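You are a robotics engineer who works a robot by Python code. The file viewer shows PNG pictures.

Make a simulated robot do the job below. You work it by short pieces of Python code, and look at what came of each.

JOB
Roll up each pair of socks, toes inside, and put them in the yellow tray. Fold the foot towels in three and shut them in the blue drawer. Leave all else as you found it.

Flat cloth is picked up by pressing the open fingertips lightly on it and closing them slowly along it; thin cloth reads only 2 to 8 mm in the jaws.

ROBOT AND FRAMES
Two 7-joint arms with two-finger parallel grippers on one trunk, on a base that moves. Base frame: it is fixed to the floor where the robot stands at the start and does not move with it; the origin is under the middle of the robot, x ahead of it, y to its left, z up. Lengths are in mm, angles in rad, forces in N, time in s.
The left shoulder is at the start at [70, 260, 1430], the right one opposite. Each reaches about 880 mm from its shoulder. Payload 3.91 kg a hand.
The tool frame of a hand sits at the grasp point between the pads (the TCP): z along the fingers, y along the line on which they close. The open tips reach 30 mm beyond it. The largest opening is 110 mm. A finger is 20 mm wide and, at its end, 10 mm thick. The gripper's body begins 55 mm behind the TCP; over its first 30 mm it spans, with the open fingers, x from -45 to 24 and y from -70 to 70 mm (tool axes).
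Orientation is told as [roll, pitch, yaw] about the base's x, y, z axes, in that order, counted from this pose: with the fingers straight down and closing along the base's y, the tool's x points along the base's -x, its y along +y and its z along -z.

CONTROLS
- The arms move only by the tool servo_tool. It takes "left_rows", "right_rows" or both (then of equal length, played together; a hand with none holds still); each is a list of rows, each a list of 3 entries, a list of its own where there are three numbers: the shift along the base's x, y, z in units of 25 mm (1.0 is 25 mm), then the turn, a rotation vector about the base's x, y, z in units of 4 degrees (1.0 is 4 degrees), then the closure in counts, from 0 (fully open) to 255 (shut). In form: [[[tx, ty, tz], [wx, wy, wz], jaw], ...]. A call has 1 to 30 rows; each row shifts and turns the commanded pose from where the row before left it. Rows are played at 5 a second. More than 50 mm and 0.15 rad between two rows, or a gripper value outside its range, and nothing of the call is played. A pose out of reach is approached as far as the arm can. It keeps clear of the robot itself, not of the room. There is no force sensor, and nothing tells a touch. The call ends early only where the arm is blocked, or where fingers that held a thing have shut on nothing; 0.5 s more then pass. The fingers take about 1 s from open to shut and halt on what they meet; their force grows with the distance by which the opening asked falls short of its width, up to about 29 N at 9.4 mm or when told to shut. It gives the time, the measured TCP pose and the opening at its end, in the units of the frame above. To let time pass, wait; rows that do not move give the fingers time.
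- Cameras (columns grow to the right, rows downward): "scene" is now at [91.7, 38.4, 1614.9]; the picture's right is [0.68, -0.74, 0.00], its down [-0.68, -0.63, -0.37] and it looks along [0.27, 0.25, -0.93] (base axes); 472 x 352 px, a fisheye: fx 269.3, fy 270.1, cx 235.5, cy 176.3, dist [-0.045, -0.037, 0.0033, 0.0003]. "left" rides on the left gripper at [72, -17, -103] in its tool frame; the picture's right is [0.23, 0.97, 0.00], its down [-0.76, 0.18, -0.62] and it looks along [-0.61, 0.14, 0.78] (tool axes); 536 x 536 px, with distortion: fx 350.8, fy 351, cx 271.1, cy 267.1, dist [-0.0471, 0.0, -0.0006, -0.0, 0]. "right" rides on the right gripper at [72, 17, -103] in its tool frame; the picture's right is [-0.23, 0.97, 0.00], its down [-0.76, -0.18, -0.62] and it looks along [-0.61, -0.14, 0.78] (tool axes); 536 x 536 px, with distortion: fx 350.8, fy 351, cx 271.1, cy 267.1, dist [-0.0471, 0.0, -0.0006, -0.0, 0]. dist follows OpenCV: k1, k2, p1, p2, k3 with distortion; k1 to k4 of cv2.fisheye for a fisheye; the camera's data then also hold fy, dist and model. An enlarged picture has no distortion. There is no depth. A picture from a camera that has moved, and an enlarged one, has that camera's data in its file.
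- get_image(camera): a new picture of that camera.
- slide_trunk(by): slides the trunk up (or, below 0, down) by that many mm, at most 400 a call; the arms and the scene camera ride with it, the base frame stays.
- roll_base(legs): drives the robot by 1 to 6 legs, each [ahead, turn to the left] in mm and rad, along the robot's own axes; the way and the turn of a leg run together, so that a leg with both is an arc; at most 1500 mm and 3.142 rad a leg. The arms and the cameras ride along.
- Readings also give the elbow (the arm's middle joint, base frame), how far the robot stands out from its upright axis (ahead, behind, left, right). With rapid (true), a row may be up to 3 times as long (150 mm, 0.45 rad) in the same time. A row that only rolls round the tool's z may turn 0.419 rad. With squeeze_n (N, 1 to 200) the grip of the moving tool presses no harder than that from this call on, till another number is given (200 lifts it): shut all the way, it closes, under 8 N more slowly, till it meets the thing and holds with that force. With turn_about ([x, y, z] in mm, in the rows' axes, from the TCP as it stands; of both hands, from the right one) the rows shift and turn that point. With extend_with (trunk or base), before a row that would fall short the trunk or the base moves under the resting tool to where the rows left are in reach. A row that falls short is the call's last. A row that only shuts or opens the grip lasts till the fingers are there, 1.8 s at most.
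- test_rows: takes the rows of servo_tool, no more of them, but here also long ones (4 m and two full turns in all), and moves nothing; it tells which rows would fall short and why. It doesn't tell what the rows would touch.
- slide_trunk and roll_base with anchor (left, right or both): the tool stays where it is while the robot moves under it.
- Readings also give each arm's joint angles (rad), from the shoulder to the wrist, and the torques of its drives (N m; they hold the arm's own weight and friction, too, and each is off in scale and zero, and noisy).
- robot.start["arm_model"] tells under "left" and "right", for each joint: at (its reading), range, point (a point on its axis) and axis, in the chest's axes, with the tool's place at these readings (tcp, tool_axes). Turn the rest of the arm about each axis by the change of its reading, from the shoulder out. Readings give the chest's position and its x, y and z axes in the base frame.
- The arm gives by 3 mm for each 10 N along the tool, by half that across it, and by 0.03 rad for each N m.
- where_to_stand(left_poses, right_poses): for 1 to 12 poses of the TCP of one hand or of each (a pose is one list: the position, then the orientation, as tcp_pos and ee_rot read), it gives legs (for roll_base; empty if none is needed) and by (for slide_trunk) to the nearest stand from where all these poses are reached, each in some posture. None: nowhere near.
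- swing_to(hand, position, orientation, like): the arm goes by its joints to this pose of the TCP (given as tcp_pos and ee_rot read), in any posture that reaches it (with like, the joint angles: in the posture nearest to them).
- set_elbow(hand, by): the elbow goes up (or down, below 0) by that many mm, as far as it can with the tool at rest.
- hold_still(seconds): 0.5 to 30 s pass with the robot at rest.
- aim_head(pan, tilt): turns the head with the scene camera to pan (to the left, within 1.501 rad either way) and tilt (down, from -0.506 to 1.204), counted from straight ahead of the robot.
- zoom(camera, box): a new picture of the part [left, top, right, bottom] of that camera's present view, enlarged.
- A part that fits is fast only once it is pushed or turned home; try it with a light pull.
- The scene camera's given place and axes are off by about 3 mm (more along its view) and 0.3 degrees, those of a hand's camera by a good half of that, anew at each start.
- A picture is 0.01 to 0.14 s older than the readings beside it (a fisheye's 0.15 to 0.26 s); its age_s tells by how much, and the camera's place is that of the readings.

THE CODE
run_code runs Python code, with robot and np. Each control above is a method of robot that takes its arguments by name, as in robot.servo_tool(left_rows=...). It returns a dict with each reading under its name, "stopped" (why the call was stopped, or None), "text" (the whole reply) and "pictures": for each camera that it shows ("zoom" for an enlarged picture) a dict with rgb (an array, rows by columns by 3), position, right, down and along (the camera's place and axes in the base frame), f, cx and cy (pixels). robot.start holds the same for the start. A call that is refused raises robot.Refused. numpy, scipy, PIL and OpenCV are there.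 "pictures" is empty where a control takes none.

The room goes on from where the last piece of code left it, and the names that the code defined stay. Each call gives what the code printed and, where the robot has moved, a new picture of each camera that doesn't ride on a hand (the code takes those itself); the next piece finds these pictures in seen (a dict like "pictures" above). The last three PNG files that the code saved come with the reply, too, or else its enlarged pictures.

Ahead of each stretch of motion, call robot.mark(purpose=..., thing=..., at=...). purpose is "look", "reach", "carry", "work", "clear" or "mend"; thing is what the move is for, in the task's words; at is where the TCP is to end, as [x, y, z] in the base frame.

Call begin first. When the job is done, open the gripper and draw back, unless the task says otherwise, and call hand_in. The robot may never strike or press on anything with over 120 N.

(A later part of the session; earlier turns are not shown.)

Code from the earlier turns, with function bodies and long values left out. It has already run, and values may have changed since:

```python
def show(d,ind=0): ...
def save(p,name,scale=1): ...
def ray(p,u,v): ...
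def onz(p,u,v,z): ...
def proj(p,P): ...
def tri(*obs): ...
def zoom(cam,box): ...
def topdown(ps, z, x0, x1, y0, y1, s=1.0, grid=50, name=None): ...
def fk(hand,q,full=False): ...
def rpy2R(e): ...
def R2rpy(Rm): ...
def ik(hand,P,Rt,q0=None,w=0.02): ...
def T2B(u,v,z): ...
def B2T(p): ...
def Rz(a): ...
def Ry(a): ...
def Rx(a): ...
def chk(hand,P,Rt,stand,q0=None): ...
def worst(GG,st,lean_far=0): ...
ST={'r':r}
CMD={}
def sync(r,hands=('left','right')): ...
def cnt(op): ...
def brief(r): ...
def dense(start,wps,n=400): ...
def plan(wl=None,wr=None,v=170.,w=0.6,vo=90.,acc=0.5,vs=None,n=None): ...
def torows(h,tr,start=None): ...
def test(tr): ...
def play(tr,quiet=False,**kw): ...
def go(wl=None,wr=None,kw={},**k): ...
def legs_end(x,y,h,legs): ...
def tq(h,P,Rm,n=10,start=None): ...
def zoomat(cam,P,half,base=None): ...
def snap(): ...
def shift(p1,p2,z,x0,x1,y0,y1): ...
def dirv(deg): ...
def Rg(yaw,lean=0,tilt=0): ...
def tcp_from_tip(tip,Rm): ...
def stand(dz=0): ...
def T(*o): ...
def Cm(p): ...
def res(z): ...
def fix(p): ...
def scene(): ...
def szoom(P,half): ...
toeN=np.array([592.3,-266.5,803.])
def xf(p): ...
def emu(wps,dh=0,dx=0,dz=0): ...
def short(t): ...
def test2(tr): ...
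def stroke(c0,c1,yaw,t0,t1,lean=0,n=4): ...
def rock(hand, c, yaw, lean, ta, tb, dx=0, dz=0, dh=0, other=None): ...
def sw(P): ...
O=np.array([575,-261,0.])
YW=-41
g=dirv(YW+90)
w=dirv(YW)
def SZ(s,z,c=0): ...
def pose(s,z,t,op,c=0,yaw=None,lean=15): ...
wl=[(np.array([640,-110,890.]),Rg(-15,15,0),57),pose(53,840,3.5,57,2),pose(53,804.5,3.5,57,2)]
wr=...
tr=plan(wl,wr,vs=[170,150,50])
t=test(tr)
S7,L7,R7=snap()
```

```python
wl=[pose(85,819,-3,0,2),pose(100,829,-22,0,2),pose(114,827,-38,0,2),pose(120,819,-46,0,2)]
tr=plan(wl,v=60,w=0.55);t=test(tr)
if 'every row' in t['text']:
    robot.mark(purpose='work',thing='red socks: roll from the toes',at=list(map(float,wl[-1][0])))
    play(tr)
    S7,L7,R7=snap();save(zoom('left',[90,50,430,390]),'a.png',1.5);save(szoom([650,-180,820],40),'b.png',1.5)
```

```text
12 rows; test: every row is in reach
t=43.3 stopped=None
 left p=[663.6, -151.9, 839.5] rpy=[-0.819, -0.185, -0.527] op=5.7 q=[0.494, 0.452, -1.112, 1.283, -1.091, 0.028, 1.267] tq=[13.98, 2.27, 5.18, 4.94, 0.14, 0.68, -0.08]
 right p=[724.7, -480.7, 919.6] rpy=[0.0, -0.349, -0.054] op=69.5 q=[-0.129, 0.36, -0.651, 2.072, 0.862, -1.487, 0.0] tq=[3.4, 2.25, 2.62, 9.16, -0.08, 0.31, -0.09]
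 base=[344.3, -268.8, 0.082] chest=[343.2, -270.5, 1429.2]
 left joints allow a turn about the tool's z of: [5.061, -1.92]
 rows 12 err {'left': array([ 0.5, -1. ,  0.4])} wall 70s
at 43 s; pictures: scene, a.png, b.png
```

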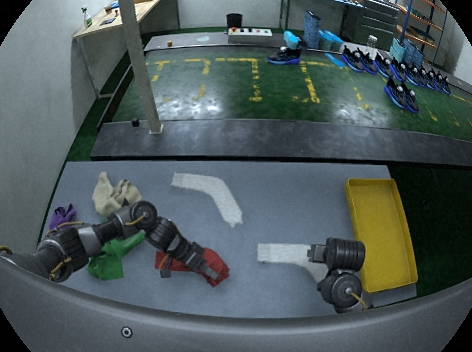

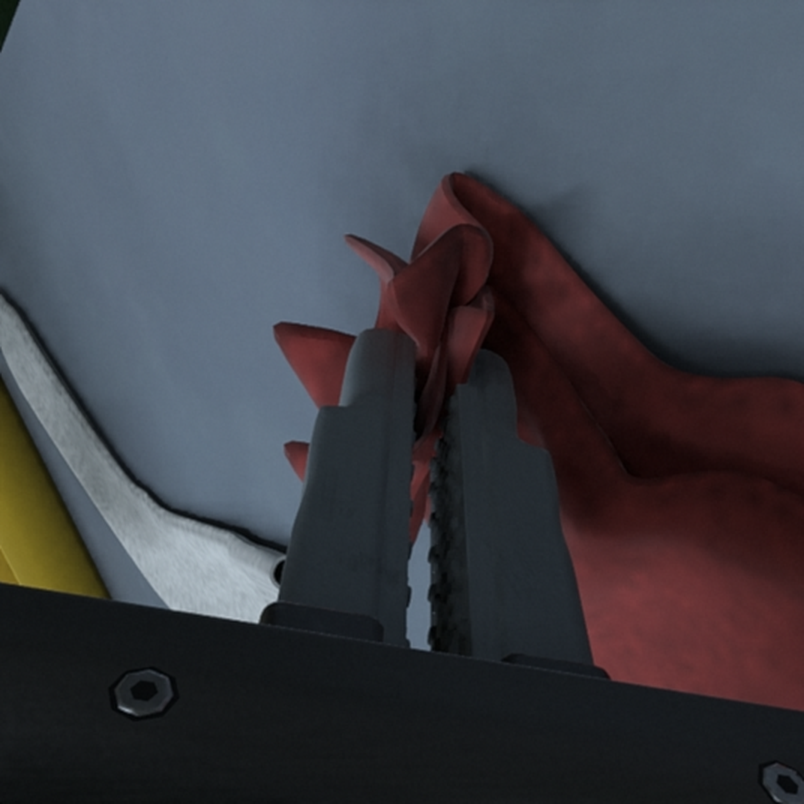

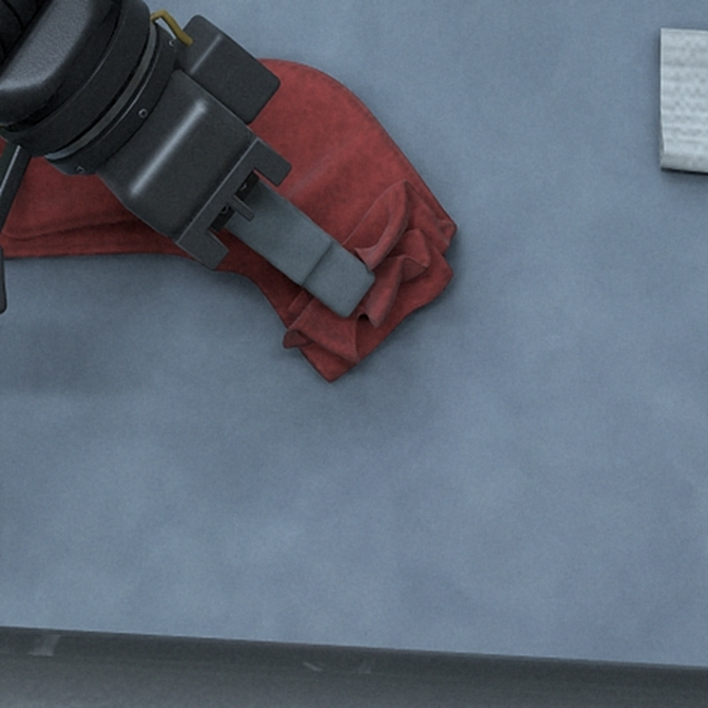

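```python
def release(hand='left',op=20,back=38,keep=0.5):
    p,Rm,o=CMD[hand];o0=ST['r'][hand+'_opening']
    q=p-Rm[:,1]*(op-o0)*keep
    return [(q,Rm,op),(q-Rm[:,2]*back,Rm,op)]
def SW(P): P=np.array(P)-O;return np.round([P@g,P@w,P[2]],1)
def rollview(P,z=810,name='a.png',half=40,ext=85):
    Y=szoom(P,half);save(Y,name,1.5);return Y
r=go(release(),vs=[30,50],vo=30,acc=0.3)
Y=rollview(SZ(120,815),half=28)
S7,L7,R7=snap();ZL7=zoom('left',[90,0,430,340]);save(ZL7,'b.png',1.4)
```

```text
t=45.5 stopped=None
 left p=[670.7, -129.9, 869.9] rpy=[-0.817, -0.185, -0.527] op=19.1 q=[0.511, 0.522, -1.072, 1.395, -1.145, 0.031, 1.332] tq=[14.35, 4.74, 5.18, 5.61, 0.03, 0.93, -0.09]
 right p=[724.7, -480.5, 919.4] rpy=[0.0, -0.347, -0.054] op=69.5 q=[-0.129, 0.358, -0.651, 2.072, 0.862, -1.487, 0.0] tq=[3.73, 3.32, 2.18, 9.14, -0.07, 0.31, -0.04]
 base=[344.3, -268.8, 0.082] chest=[343.4, -270.5, 1429.2]
 left joints allow a turn about the tool's z of: [4.887, -1.745]
 rows 9 err {'left': array([ 1. , -1.6,  0.1])} wall 23s
at 46 s; pictures: scene, a.png, b.png
```

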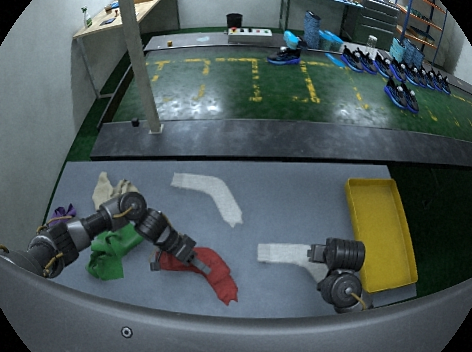

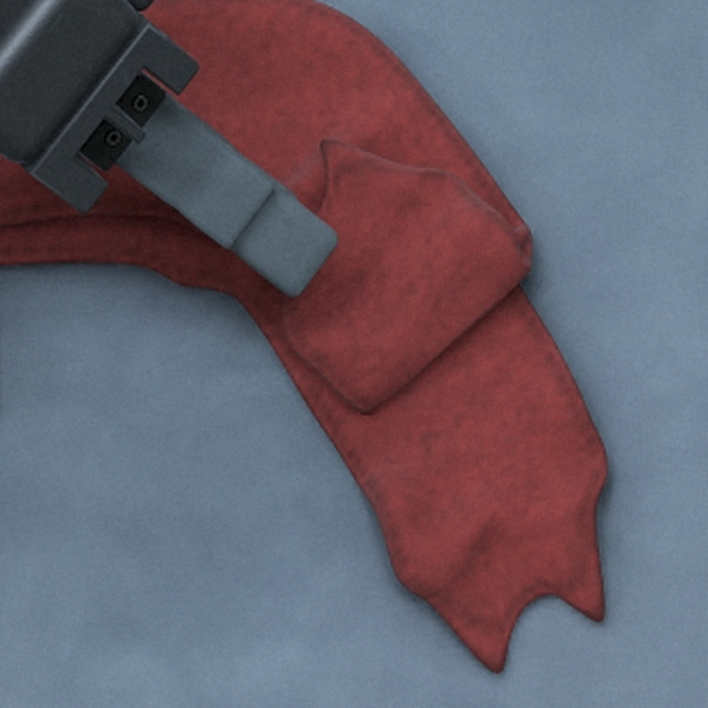

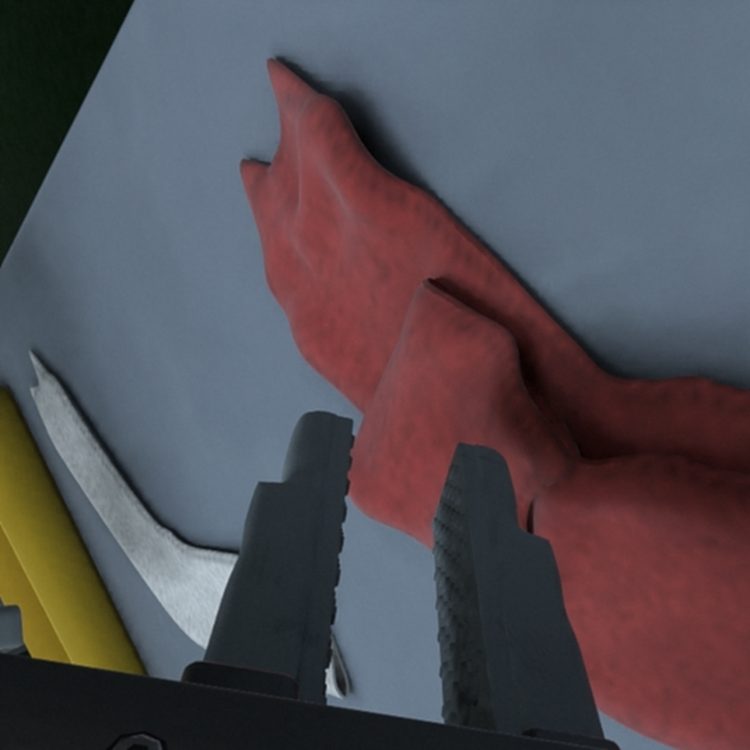

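```python
def T2(*o): return tri(*o)
f=lambda p,u,v,k:(p,u/k-0.5*(1-1/k),v/k-0.5*(1-1/k))
for nm,a_,b_ in[('low horn near',(497,671),(271,59)),('low horn far',(602,620),(243,161)),('fold near corner',(365,412),(428,281)),('flap near shoulder',(286,322),(513,340))]:
    X,e=tri(f(Y,*a_,1.5),f(ZL7,*b_,1.4));print(nm,SW(X),e)
for nm,uv,z in[('fold far corner',(531,262),810),('flap far horn',(327,142),815),('flap notch?',(322,205),815),('inner corner',(235,297),802)]:
    print(nm,SW(onz(Y,uv[0]/1.5,uv[1]/1.5,z)))
save(szoom(SZ(160,815),14),'a.png',1.5);save(zoom('left',[250,150,420,320]),'b.png',1.3)
print(SW(CMD['left'][0]+30*CMD['left'][1][:,2]))
```

```text
low horn near [ 24.7 -29.9 801.6] [0.3, 0.3]
low horn far [ 14.8   0.8 802. ] [0.2, 0.2]
fold near corner [101.4 -14.8 808.2] [0.5, 0.5]
flap near shoulder [134.  -19.  813.2] [1.9, 1.9]
fold far corner [100.7  48.8 810. ]
flap far horn [168.3  24.4 815. ]
flap notch? [154.3  11.4 815. ]
inner corner [153.9 -23.7 802. ]
[141.4  -7.8 849.6]
at 46 s; pictures: a.png, b.png
```

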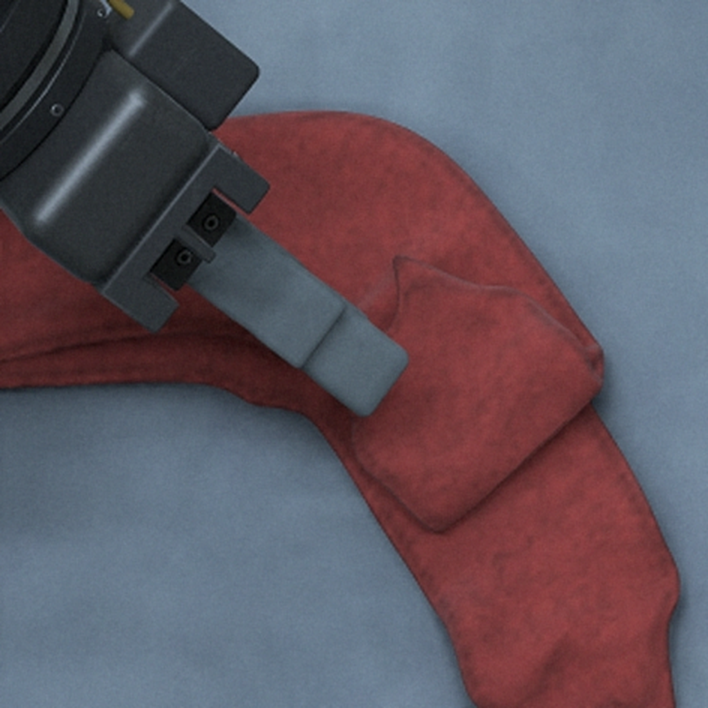

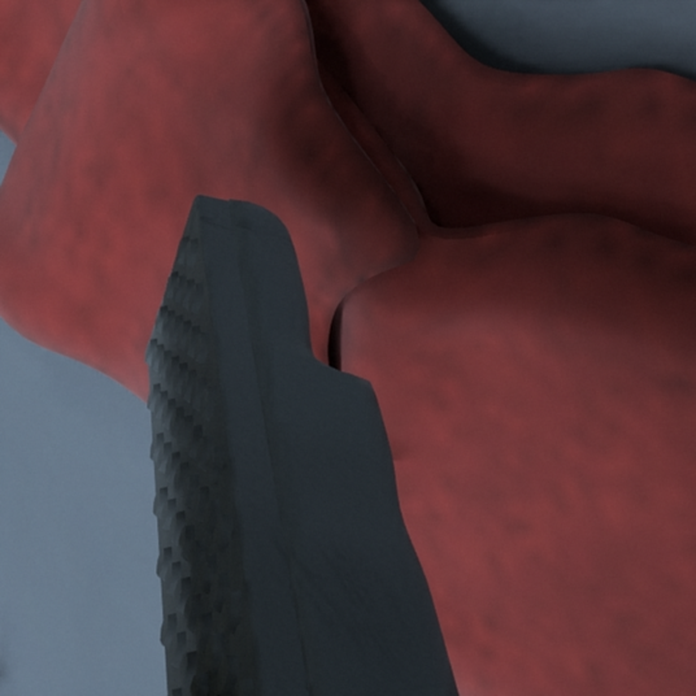

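```python
def pose_f(which,s,z,t,op,c=0,yaw=None,lean=15,opc=None):
    """pose with the rear (-1) or front (+1) pad's tip at s,z"""
    Rm=Rg(YW if yaw is None else yaw,lean,t);tip=SZ(s,z,c)-which*Rm[:,1]*op/2
    return (tcp_from_tip(tip,Rm),Rm,op if opc is None else opc)
wl=[pose(148,850,-10,30,6),pose_f(-1,134,828,9,32,9),pose_f(-1,134,811,9,32,9)]
tr=plan(wl,vs=[100,80,40]);t=test(tr)
if 'every row' in t['text']:
    robot.mark(purpose='mend',thing='upper red toe (lay it back)',at=list(map(float,wl[-1][0])))
    play(tr,quiet=True)
    save(zoom('left',[110,70,410,370]),'a.png',1.3)
    r=go([pose_f(-1,134,811,9,3,9,opc=0)],vo=30,acc=0.2)
    save(zoom('left',[110,70,410,370]),'b.png',1.3)
```

```text
13 rows; test: every row is in reach
 rows 13 err {'left': array([ 0.8, -0.9, -0.2])} wall 7s
t=50.7 stopped=None
 left p=[661.9, -163.9, 839.6] rpy=[0.162, -0.26, -0.761] op=3.4 q=[0.511, 0.386, -1.482, 1.742, -0.757, -1.196, 1.417] tq=[10.8, 0.28, 4.27, 6.1, 0.55, -0.18, -0.13]
 right p=[724.7, -480.6, 919.5] rpy=[0.0, -0.349, -0.054] op=69.5 q=[-0.131, 0.354, -0.648, 2.07, 0.86, -1.485, -0.005] tq=[3.57, 2.81, 2.29, 9.23, -0.07, 0.3, -0.04]
 base=[344.3, -268.8, 0.082] chest=[343.3, -270.5, 1429.8]
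 left joints allow a turn about the tool's z of: [5.411, -4.014]
 rows 7 err {'left': array([ 0.1, -0.9, -0.3])} wall 14s
at 51 s; pictures: scene, a.png, b.png
```

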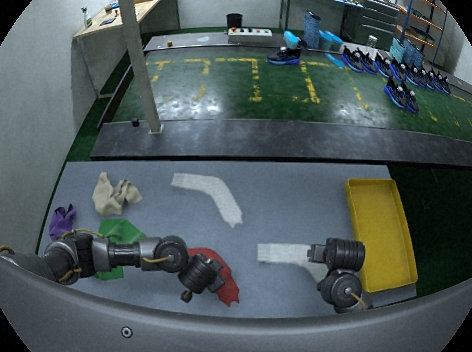

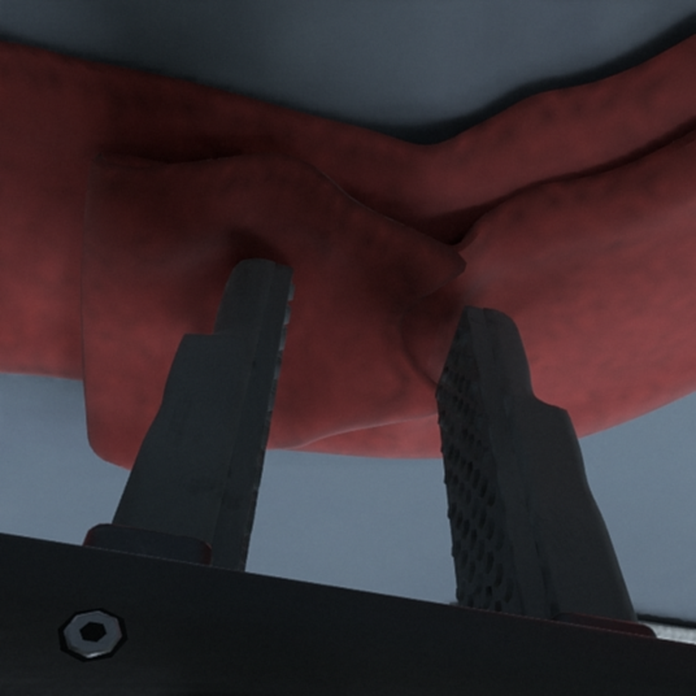

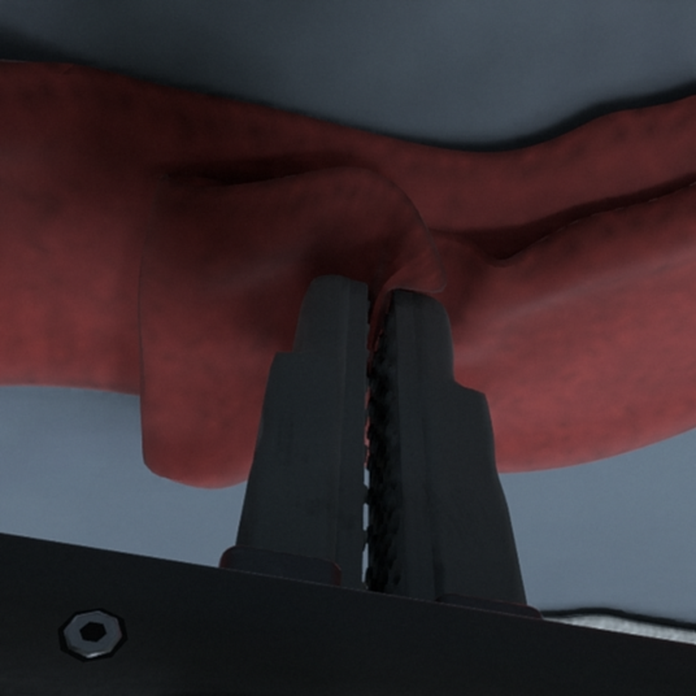

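```python
r=go([pose(128,830,10,0,9),pose(105,846,15,0,7)],v=60,acc=0.3)
save(zoom('left',[70,20,450,400]),'a.png',1.3)
```

```text
t=52.4 stopped=None
 left p=[638.1, -187.9, 873.5] rpy=[0.271, -0.253, -0.787] op=3.4 q=[0.333, 0.283, -1.255, 1.829, -1.049, -1.506, 1.485] tq=[9.07, -1.61, 3.53, 6.48, 0.54, -0.15, -0.15]
 right p=[724.6, -480.6, 919.5] rpy=[0.0, -0.349, -0.054] op=69.5 q=[-0.131, 0.354, -0.648, 2.07, 0.86, -1.485, -0.005] tq=[3.44, 2.74, 2.43, 9.31, -0.06, 0.32, -0.06]
 base=[344.3, -268.8, 0.082] chest=[343.2, -270.5, 1429.8]
 left joints allow a turn about the tool's z of: [4.887, -3.491]
 rows 6 err {'left': array([-0.3, -1. , -0.5])} wall 11s
at 52 s; pictures: scene, a.png
```

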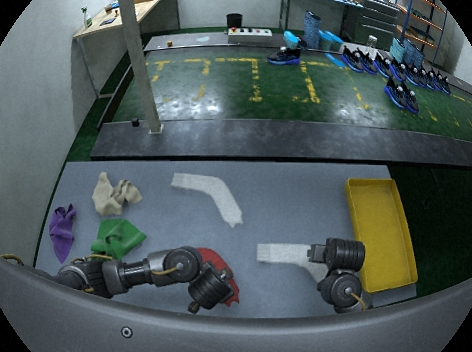

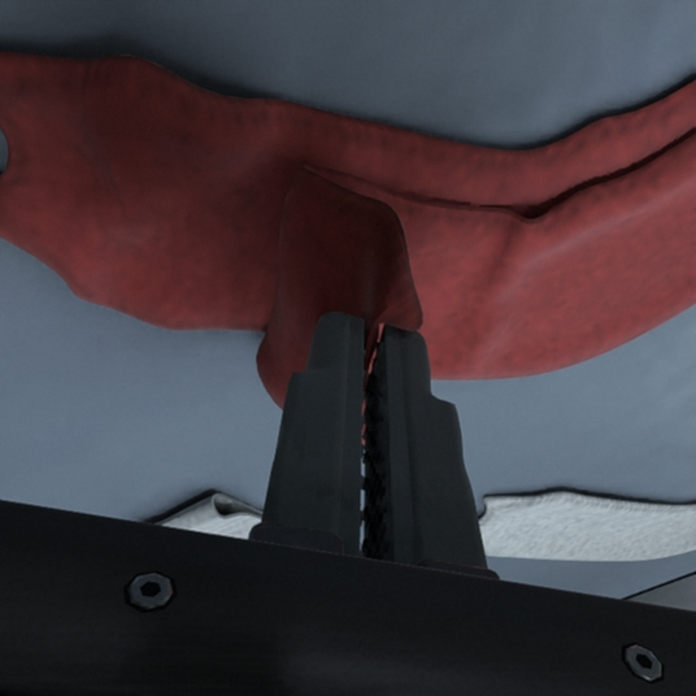

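```python
wl=[pose(80,838,25,0,2,yaw=-45),pose(60,817,35,0,-4,yaw=-52)]
tr=plan(wl,v=60,acc=0.3);t=test(tr)
play(tr,quiet=True)
r=go(release(op=22,back=36,keep=-0.5),vs=[30,60],vo=35,acc=0.3)
L8=robot.get_image(camera='left')['pictures']['left'];save(L8,'a.png',1.4)
Y=szoom(SZ(120,810),40);save(Y,'b.png',1.5)
```

```text
7 rows; test: every row is in reach
 rows 7 err {'left': array([ 0.1, -1.3, -0. ])} wall 12s
t=56.2 stopped=None
 left p=[577.7, -218.8, 874.7] rpy=[0.627, -0.211, -1.063] op=21.2 q=[0.375, 0.133, -1.679, 1.751, -1.038, -1.895, 1.616] tq=[6.43, -4.54, 2.97, 6.26, 0.32, -0.68, -0.13]
 right p=[724.6, -480.6, 919.4] rpy=[0.0, -0.347, -0.054] op=69.5 q=[-0.133, 0.353, -0.646, 2.068, 0.86, -1.484, -0.007] tq=[3.75, 3.17, 2.11, 9.31, -0.04, 0.31, -0.02]
 base=[344.3, -268.8, 0.082] chest=[343.3, -270.7, 1430.0]
 left joints allow a turn about the tool's z of: [0.873, -2.269]
 rows 8 err {'left': array([-0.3, -1.3,  0.1])} wall 12s
at 56 s; pictures: scene, a.png, b.png
```

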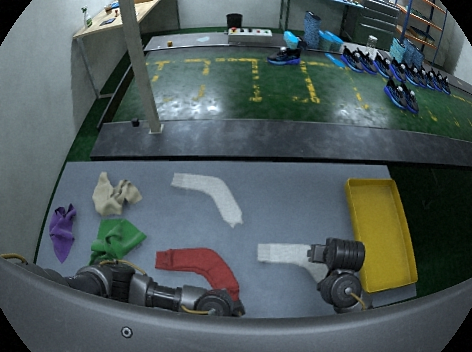

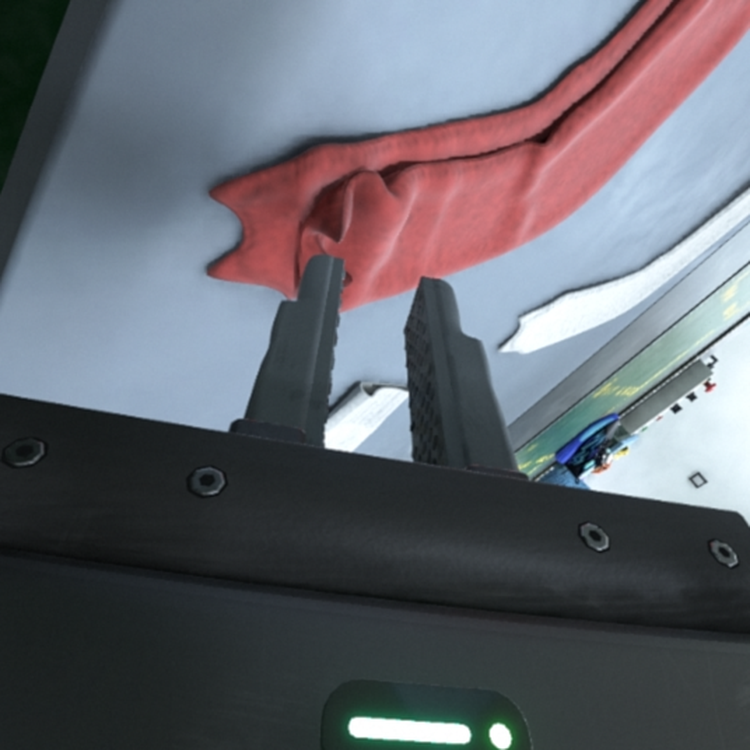

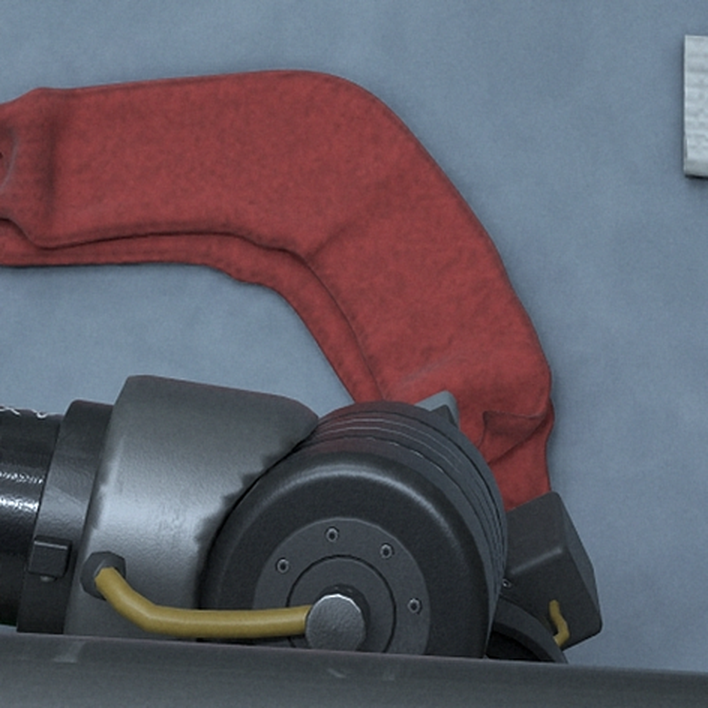

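```python
ZL8=zoom('left',[135,70,335,270]);save(ZL8,'a.png',1.4)
k=1.4
for nm,uv,z in[('low horn near',(208,192),801.5),('low horn far',(206,270),802),('low notch',(243,228),803),('upper rear',(300,235),808),('upper ridge near',(372,172),814),('upper horn',(338,243),822),('ridge front foot',(395,225),810),('inner kink',(545,135),808),('lower inner edge',(420,126),802),('outer edge',(480,262),808)]:
    print(nm,SW(onz(L8,uv[0]/k,uv[1]/k,z)))
topdown([Y],806,540,790,-300,-30,3,25,'b.png');
```

```text
low horn near [ 16.3 -29.5 801.5]
low horn far [  7.8   0.5 802. ]
low notch [ 23.9 -12.7 803. ]
upper rear [ 42.   -5.6 808. ]
upper ridge near [ 67.3 -27.2 814. ]
upper horn [ 49.9 -10.2 822. ]
ridge front foot [ 81.6   5.2 810. ]
inner kink [155.5 -11.5 808. ]
lower inner edge [ 93.9 -29.1 802. ]
outer edge [140.6  57.6 808. ]
at 56 s; pictures: a.png, b.png
```

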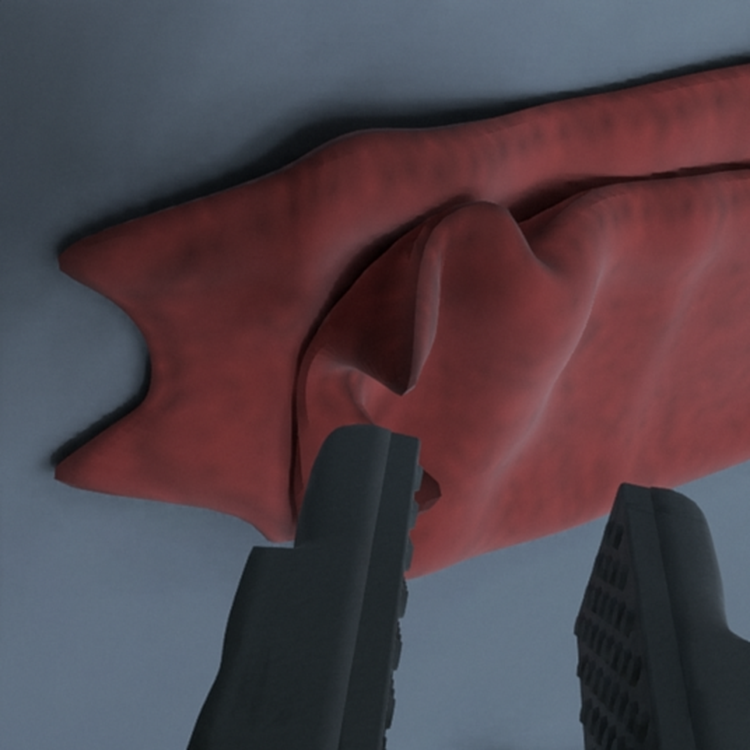

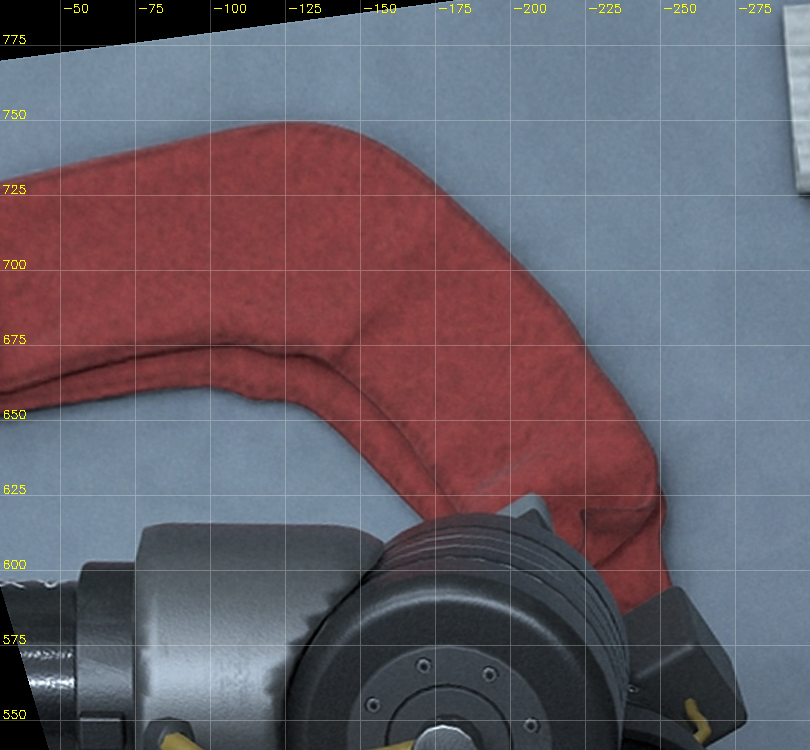

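```python
O=O+g*48+w*(-6);YW=-54;g=dirv(YW+90);w=dirv(YW)
wl=[pose_f(1,0,835,16,32,0),pose_f(1,0,810,14,32,0)]
tr=plan(wl,vs=[80,40]);t=test(tr)
if 'every row' in t['text']:
    robot.mark(purpose='reach',thing='toes of the red pair',at=list(map(float,wl[-1][0])))
    play(tr)
    save(zoom('left',[110,70,410,370]),'a.png',1.3)
```

```text
9 rows; test: every row is in reach
t=58.5 stopped=None
 left p=[578.9, -229.2, 836.6] rpy=[0.257, -0.257, -1.007] op=30.7 q=[0.63, 0.154, -1.913, 1.747, -0.853, -1.33, 1.737] tq=[8.58, -3.17, 3.44, 3.62, 0.36, 0.33, -0.16]
 right p=[724.4, -480.6, 919.6] rpy=[0.0, -0.349, -0.054] op=69.5 q=[-0.133, 0.353, -0.644, 2.068, 0.86, -1.484, -0.009] tq=[3.2, 2.2, 2.67, 8.9, -0.08, 0.35, -0.08]
 base=[344.3, -268.8, 0.082] chest=[342.8, -270.5, 1430.2]
 left joints allow a turn about the tool's z of: [5.585, -4.189]
 rows 9 err {'left': array([-0.3, -1.4,  2.4])} wall 7s
at 58 s; pictures: scene, a.png
```

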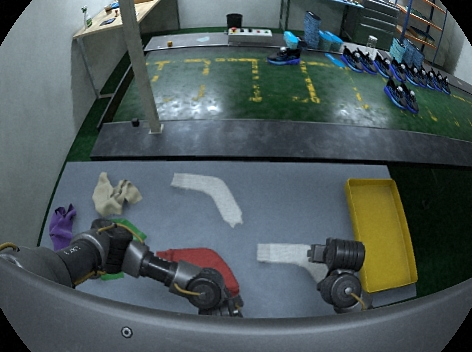

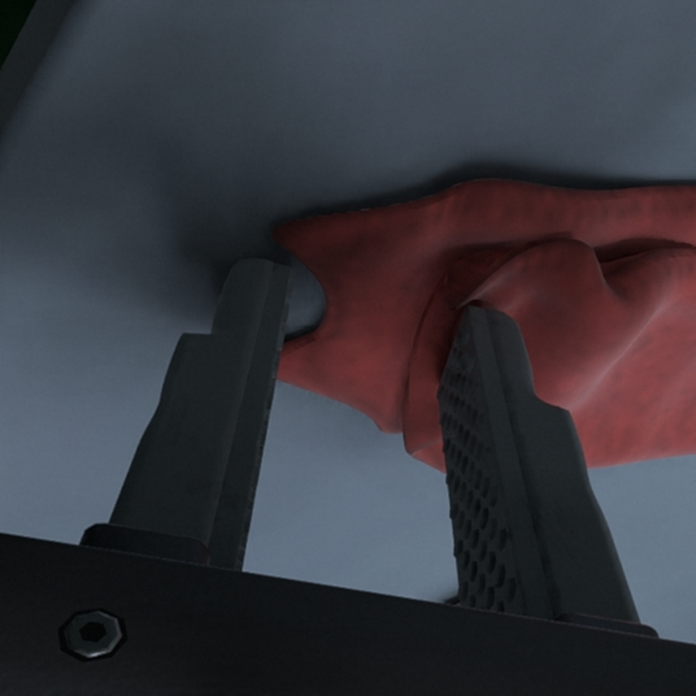

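```python
robot.mark(purpose='work',thing='red socks: roll from the toes',at=list(map(float,pose(40,822,-46,0)[0])))
r=go([pose_f(1,0,809,16,20,0),pose_f(1,0,807,18,10,0),pose_f(1,0,805.5,18,4,0,opc=0)],vo=30,acc=0.2)
save(zoom('left',[110,70,410,370]),'a.png',1.3)
```

```text
t=60.3 stopped=None
 left p=[587.0, -222.4, 833.3] rpy=[0.326, -0.253, -1.028] op=2.1 q=[0.642, 0.141, -1.951, 1.726, -0.831, -1.379, 1.73] tq=[11.66, -1.47, 4.01, 4.34, 0.33, -0.51, -0.11]
 right p=[724.2, -480.6, 919.7] rpy=[0.0, -0.349, -0.054] op=69.5 q=[-0.133, 0.353, -0.646, 2.068, 0.86, -1.484, -0.007] tq=[3.34, 2.66, 2.22, 9.3, -0.05, 0.31, 0.0]
 base=[344.3, -268.8, 0.082] chest=[342.4, -270.6, 1430.0]
 left joints allow a turn about the tool's z of: [5.76, -4.189]
 rows 7 err {'left': array([-1.6, -1.5,  0.9])} wall 15s
at 60 s; pictures: scene, a.png
```

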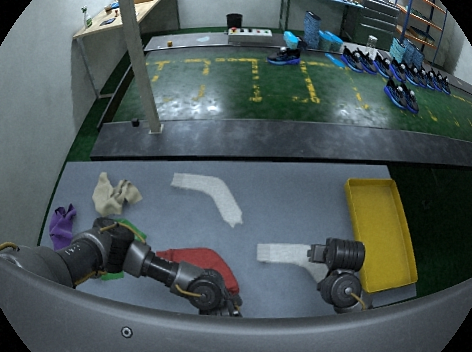

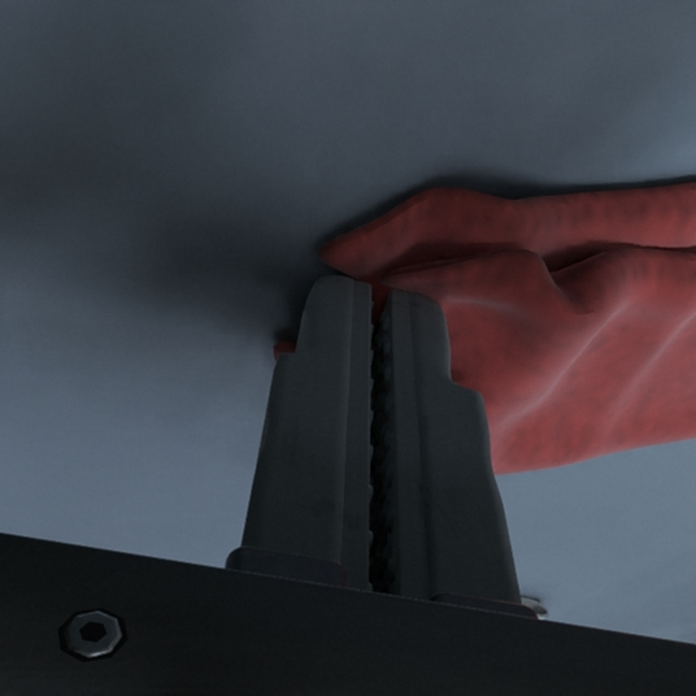

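```python
r=go([pose(8,820,5,0,0),pose(20,832,-15,0,0)],v=50,acc=0.3)
save(zoom('left',[90,50,430,390]),'a.png',1.3)
```

```text
t=62.2 stopped=None
 left p=[619.4, -199.4, 860.2] rpy=[-0.265, -0.257, -0.874] op=1.9 q=[0.798, 0.387, -1.796, 1.782, -0.771, -0.593, 1.63] tq=[13.62, -0.74, 5.54, 5.69, 0.57, 0.25, -0.1]
 right p=[724.5, -480.6, 919.5] rpy=[0.0, -0.347, -0.054] op=69.5 q=[-0.133, 0.353, -0.646, 2.068, 0.86, -1.484, -0.007] tq=[3.9, 3.49, 2.22, 9.31, -0.09, 0.34, -0.03]
 base=[344.3, -268.8, 0.082] chest=[343.1, -270.6, 1430.0]
 left joints allow a turn about the tool's z of: [4.887, -1.571]
 rows 7 err {'left': array([-0.2, -1. ,  0.2])} wall 15s
at 62 s; pictures: scene, a.png
```

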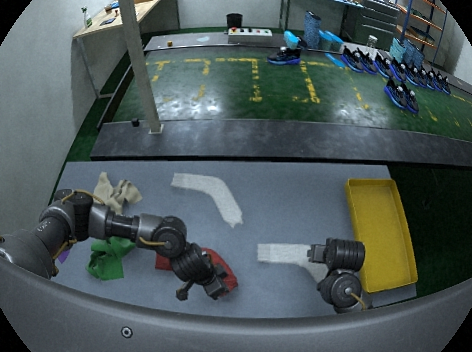

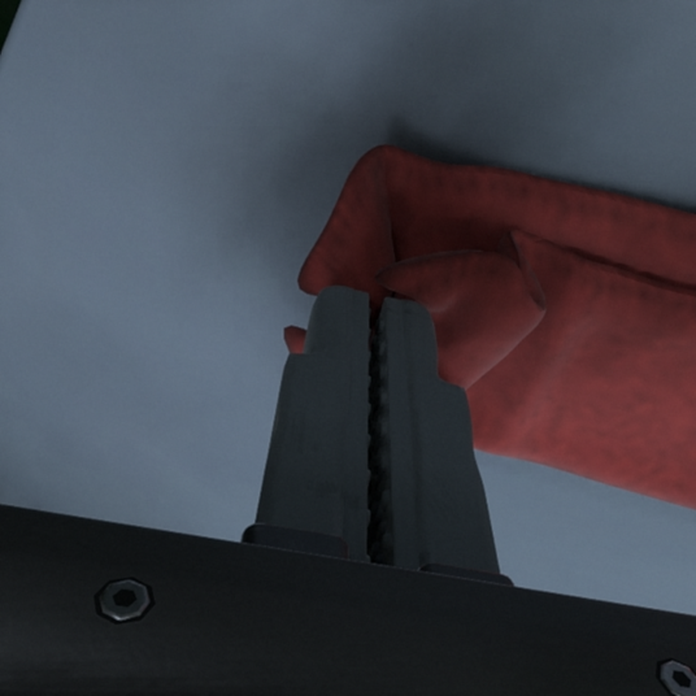

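```python
r=go([pose(42,833,-32,0,1),pose(64,821,-45,0,2)],v=55,acc=0.3)
save(zoom('left',[70,20,450,400]),'a.png',1.3);Y=szoom(SZ(50,812),24);save(Y,'b.png',1.4)
```

```text
t=64.2 stopped=None
 left p=[666.7, -167.1, 842.1] rpy=[-0.801, -0.185, -0.756] op=1.9 q=[0.82, 0.38, -1.716, 1.251, -0.843, 0.304, 1.393] tq=[17.76, 1.13, 5.27, 3.82, 0.16, 0.63, -0.12]
 right p=[724.7, -480.6, 919.5] rpy=[0.0, -0.349, -0.054] op=69.5 q=[-0.133, 0.354, -0.646, 2.068, 0.86, -1.484, -0.007] tq=[3.69, 2.49, 2.54, 9.09, -0.08, 0.34, -0.08]
 base=[344.3, -268.8, 0.082] chest=[343.3, -270.5, 1430.0]
 left joints allow a turn about the tool's z of: [4.887, -1.92]
 rows 8 err {'left': array([-0.2, -0.6,  0.6])} wall 15s
at 64 s; pictures: scene, a.png, b.png
```

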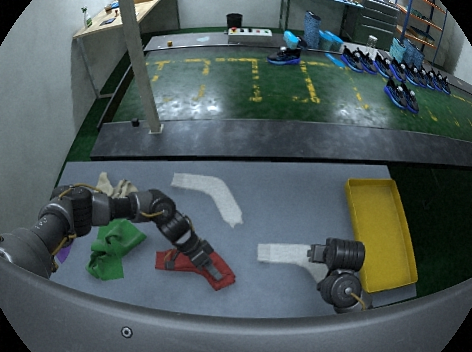

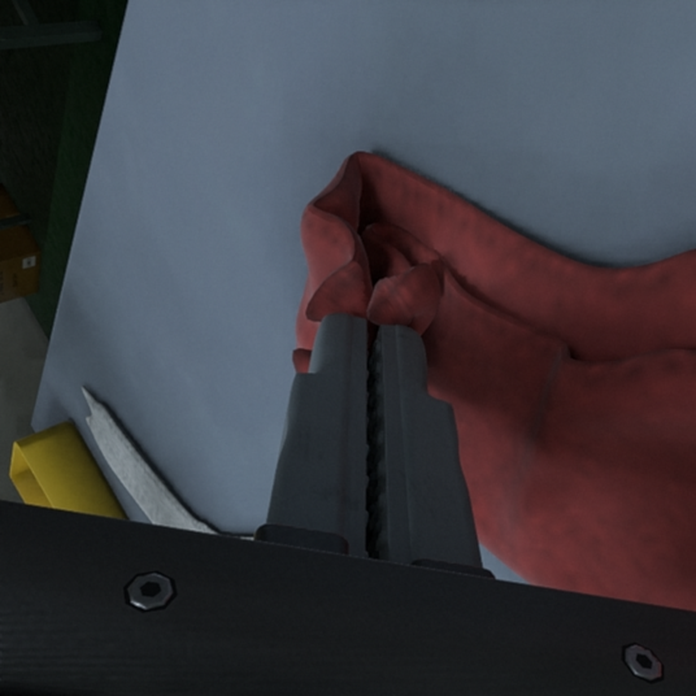

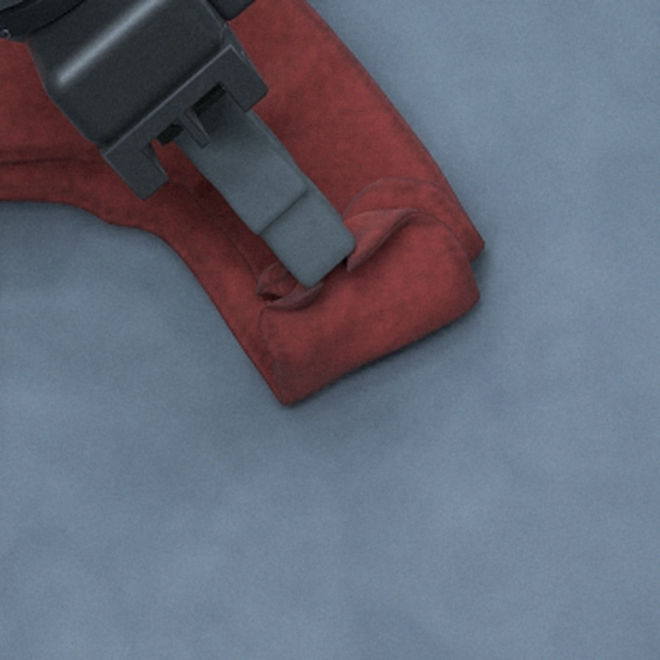

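```python
print(SW(onz(Y,287/1.4,404/1.4,806)),SW(onz(Y,478/1.4,300/1.4,808)))
r=go(release(op=16,back=32),vs=[30,50],vo=30,acc=0.3)
ZL7=zoom('left',[70,0,450,380]);save(ZL7,'a.png',1.3);Y=szoom(SZ(60,812),24);save(Y,'b.png',1.4)
```

```text
[ 31.2 -26.9 806. ] [ 29.4  39.6 808. ]
t=66.2 stopped=None
 left p=[675.7, -150.6, 868.3] rpy=[-0.799, -0.185, -0.756] op=16.2 q=[0.859, 0.442, -1.689, 1.339, -0.883, 0.298, 1.421] tq=[17.84, 1.65, 5.93, 3.28, 0.18, 0.83, -0.1]
 right p=[724.6, -480.4, 919.5] rpy=[0.0, -0.349, -0.054] op=69.5 q=[-0.133, 0.353, -0.646, 2.068, 0.86, -1.484, -0.007] tq=[3.67, 3.12, 2.2, 9.35, -0.06, 0.3, -0.01]
 base=[344.3, -268.8, 0.082] chest=[343.2, -270.3, 1430.0]
 left joints allow a turn about the tool's z of: [4.887, -1.745]
 rows 8 err {'left': array([-0. , -0.7, -0. ])} wall 13s
at 66 s; pictures: scene, a.png, b.png
```

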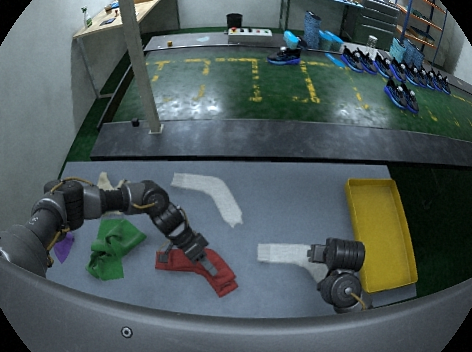

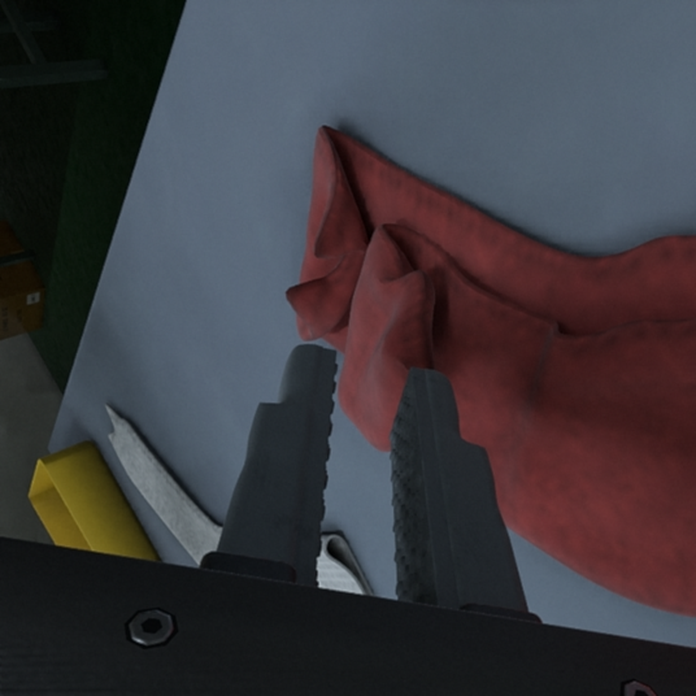

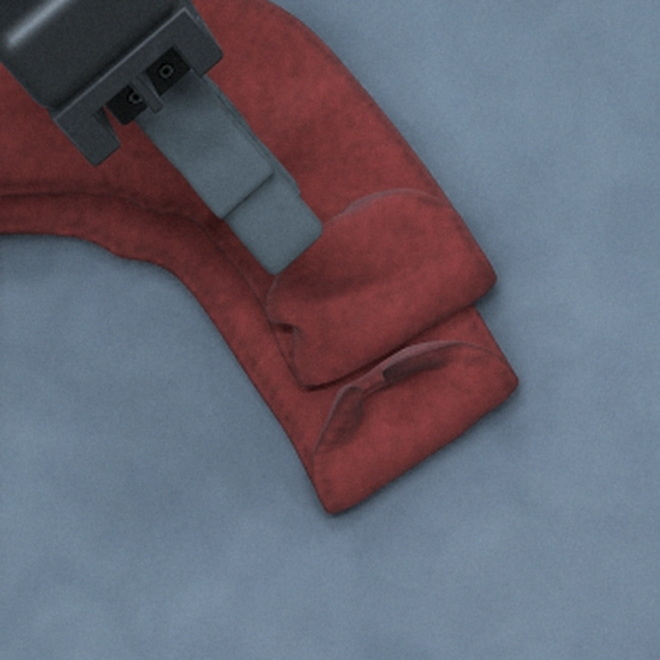

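```python
def pts(Y,k,lst):
    for nm,uv,z in lst: print(nm,SW(onz(Y,uv[0]/k,uv[1]/k,z)),end='; ')
    print()
pts(Y,1.4,[('lo rear in',(331,514),804),('lo rear out',(518,384),804),('lo flap tip',(400,355),815),('up rear in',(308,387),808),('up rear out',(496,285),808),('up front',(350,208),812),('inner kink',(168,268),802),('inner corner2',(70,238),802)])
print([SW(tri(f(Y,*a_,1.4),f(ZL7,*b_,1.3))[0]) for a_,b_ in[((331,514),(323,126)),((308,387),(381,225))]])
```

```text
lo rear in [  6.9 -27.3 804. ]; lo rear out [ 12.2  41.  804. ]; lo flap tip [ 35.3  11.5 815. ]; up rear in [ 42.1 -17.7 808. ]; up rear out [ 40.9  48.7 808. ]; up front [ 83.5  18.  812. ]; inner kink [ 97.3 -41.5 802. ]; inner corner2 [121.2 -65.7 802. ]; 
[array([  6.6, -27.4, 806. ]), array([ 41.4, -17.9, 811.1])]
at 66 s; pictures: none, as the robot has not moved
```

```python
wl=[pose(50,848,-20,26,6),pose_f(1,27,830,5,27,8),pose_f(1,27,804.5,5,27,8)]
tr=plan(wl,vs=[100,100,45]);t=test(tr)
if 'every row' in t['text']:
    play(tr,quiet=True)
    save(zoom('left',[110,70,410,370]),'a.png',1.2)
    r=go([pose_f(1,27,804.7,9,15,8),pose_f(1,27,805,14,5,8,opc=0)],vo=30,acc=0.2)
    save(zoom('left',[110,70,410,370]),'b.png',1.2)
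```

```text
13 rows; test: every row is in reach
 rows 13 err {'left': array([-0.1, -0.5,  1.4])} wall 13s
t=70.6 stopped=None
 left p=[615.2, -212.1, 833.5] rpy=[0.25, -0.255, -1.011] op=4.6 q=[0.728, 0.182, -1.957, 1.728, -0.787, -1.215, 1.707] tq=[12.16, -1.97, 3.93, 4.74, 0.28, -0.2, -0.18]
 right p=[724.5, -480.6, 919.5] rpy=[0.0, -0.349, -0.054] op=69.5 q=[-0.131, 0.354, -0.646, 2.068, 0.86, -1.485, -0.005] tq=[3.67, 3.03, 2.19, 9.32, -0.07, 0.31, -0.06]
 base=[344.3, -268.8, 0.082] chest=[342.9, -270.6, 1429.9]
 left joints allow a turn about the tool's z of: [5.411, -4.189]
 rows 6 err {'left': array([-1.1, -1.4,  1. ])} wall 16s
at 71 s; pictures: scene, a.png, b.png
```

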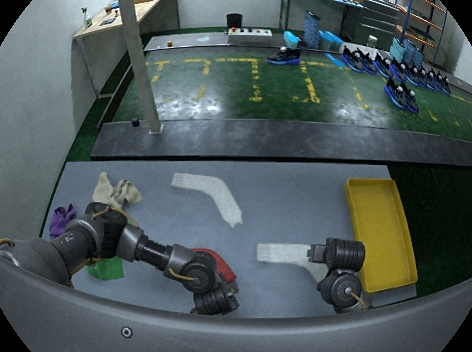

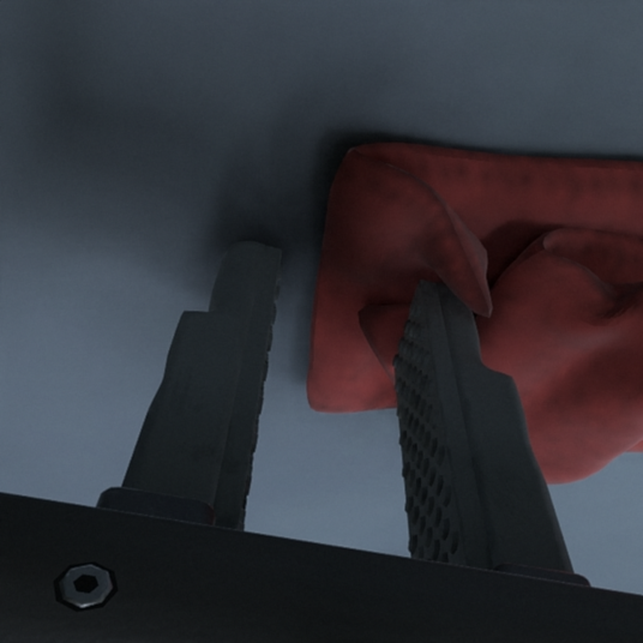

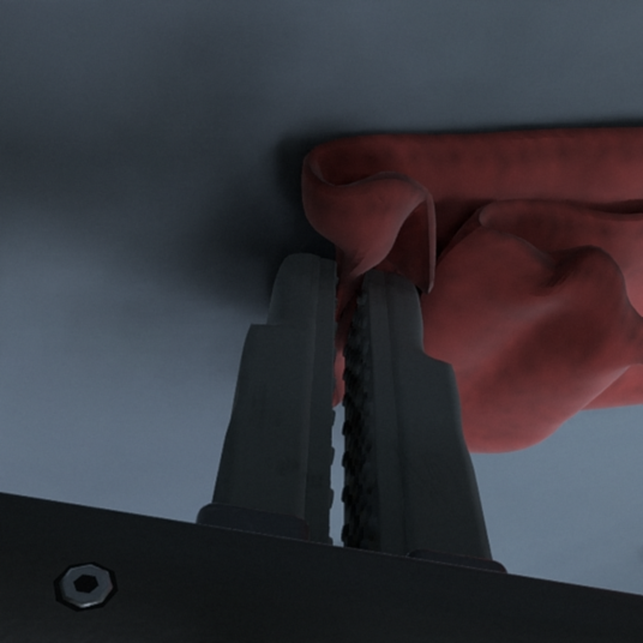

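```python
r=go([pose(30,822,3,0,8),pose(46,836,-22,0,9,yaw=-52),pose(62,833,-38,0,10,yaw=-51),pose(70,823,-46,0,10,yaw=-50)],v=55,acc=0.3)
save(zoom('left',[70,20,450,400]),'a.png',1.2);Y=szoom(SZ(70,812),24);save(Y,'b.png',1.3)
```

```text
t=73.2 stopped=None
 left p=[674.9, -169.4, 843.8] rpy=[-0.822, -0.183, -0.677] op=2.9 q=[0.815, 0.396, -1.71, 1.257, -0.792, 0.319, 1.449] tq=[16.76, 0.67, 5.77, 3.75, 0.32, 0.79, -0.08]
 right p=[724.8, -480.8, 919.5] rpy=[0.0, -0.349, -0.054] op=69.5 q=[-0.124, 0.358, -0.663, 2.068, 0.899, -1.487, -0.028] tq=[3.42, 2.35, 2.58, 9.03, -0.09, 0.33, -0.08]
 base=[344.3, -268.8, 0.082] chest=[343.4, -270.6, 1429.6]
 left joints allow a turn about the tool's z of: [4.887, -1.92]
 rows 11 err {'left': array([-0.5, -1. ,  0.7])} wall 27s
at 74 s; pictures: scene, a.png, b.png
```

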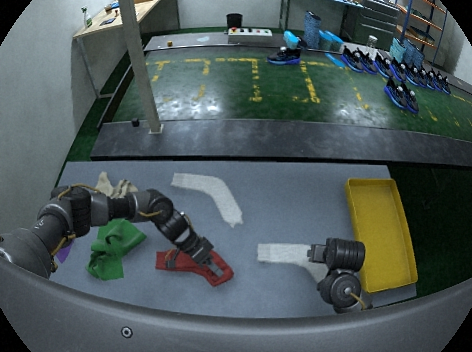

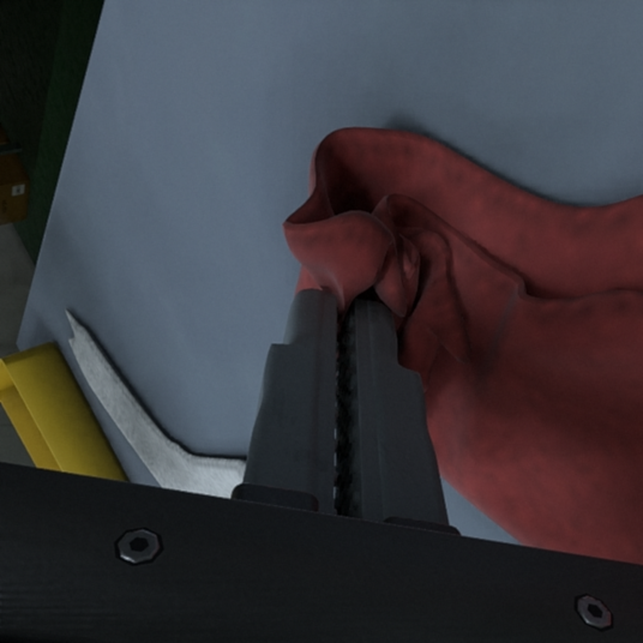

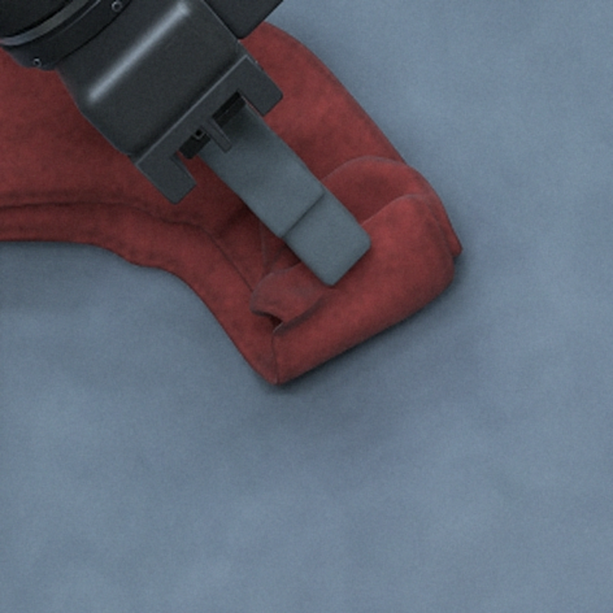

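```python
r=go([pose(85,821,-46,0,10,yaw=-49)],v=40,acc=0.2)
save(zoom('left',[70,20,450,400]),'c.png',1.1)
r=go(release(op=15,back=30),vs=[30,50],vo=30,acc=0.3)
ZL7=zoom('left',[70,0,450,380]);save(ZL7,'a.png',1.3);Y=szoom(SZ(70,812),24);save(Y,'b.png',1.4)
```

```text
t=74.6 stopped=None
 left p=[686.9, -160.5, 841.4] rpy=[-0.818, -0.185, -0.667] op=2.9 q=[0.826, 0.393, -1.712, 1.21, -0.799, 0.354, 1.431] tq=[17.23, 1.69, 5.32, 3.45, 0.29, 0.57, -0.14]
 right p=[724.6, -480.6, 919.5] rpy=[0.0, -0.349, -0.054] op=69.5 q=[-0.124, 0.358, -0.663, 2.068, 0.899, -1.487, -0.028] tq=[3.7, 2.95, 2.39, 9.11, -0.07, 0.31, -0.04]
 base=[344.3, -268.8, 0.082] chest=[343.2, -270.6, 1429.6]
 left joints allow a turn about the tool's z of: [4.887, -1.92]
 rows 3 err {'left': array([-0.3, -1.1,  0.3])} wall 13s
t=76.7 stopped=None
 left p=[694.0, -143.1, 865.8] rpy=[-0.818, -0.185, -0.668] op=14.7 q=[0.86, 0.456, -1.686, 1.293, -0.836, 0.347, 1.452] tq=[17.66, 2.36, 6.29, 3.6, 0.25, 0.86, -0.11]
 right p=[724.6, -480.5, 919.5] rpy=[0.0, -0.349, -0.054] op=69.5 q=[-0.124, 0.358, -0.663, 2.068, 0.899, -1.487, -0.028] tq=[3.81, 3.0, 2.37, 9.16, -0.07, 0.32, -0.01]
 base=[344.3, -268.8, 0.082] chest=[343.2, -270.5, 1429.6]
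 left joints allow a turn about the tool's z of: [4.887, -1.745]
 rows 8 err {'left': array([-0.7, -0.4,  0.2])} wall 21s
at 77 s; pictures: scene, c.png, a.png, b.png
```

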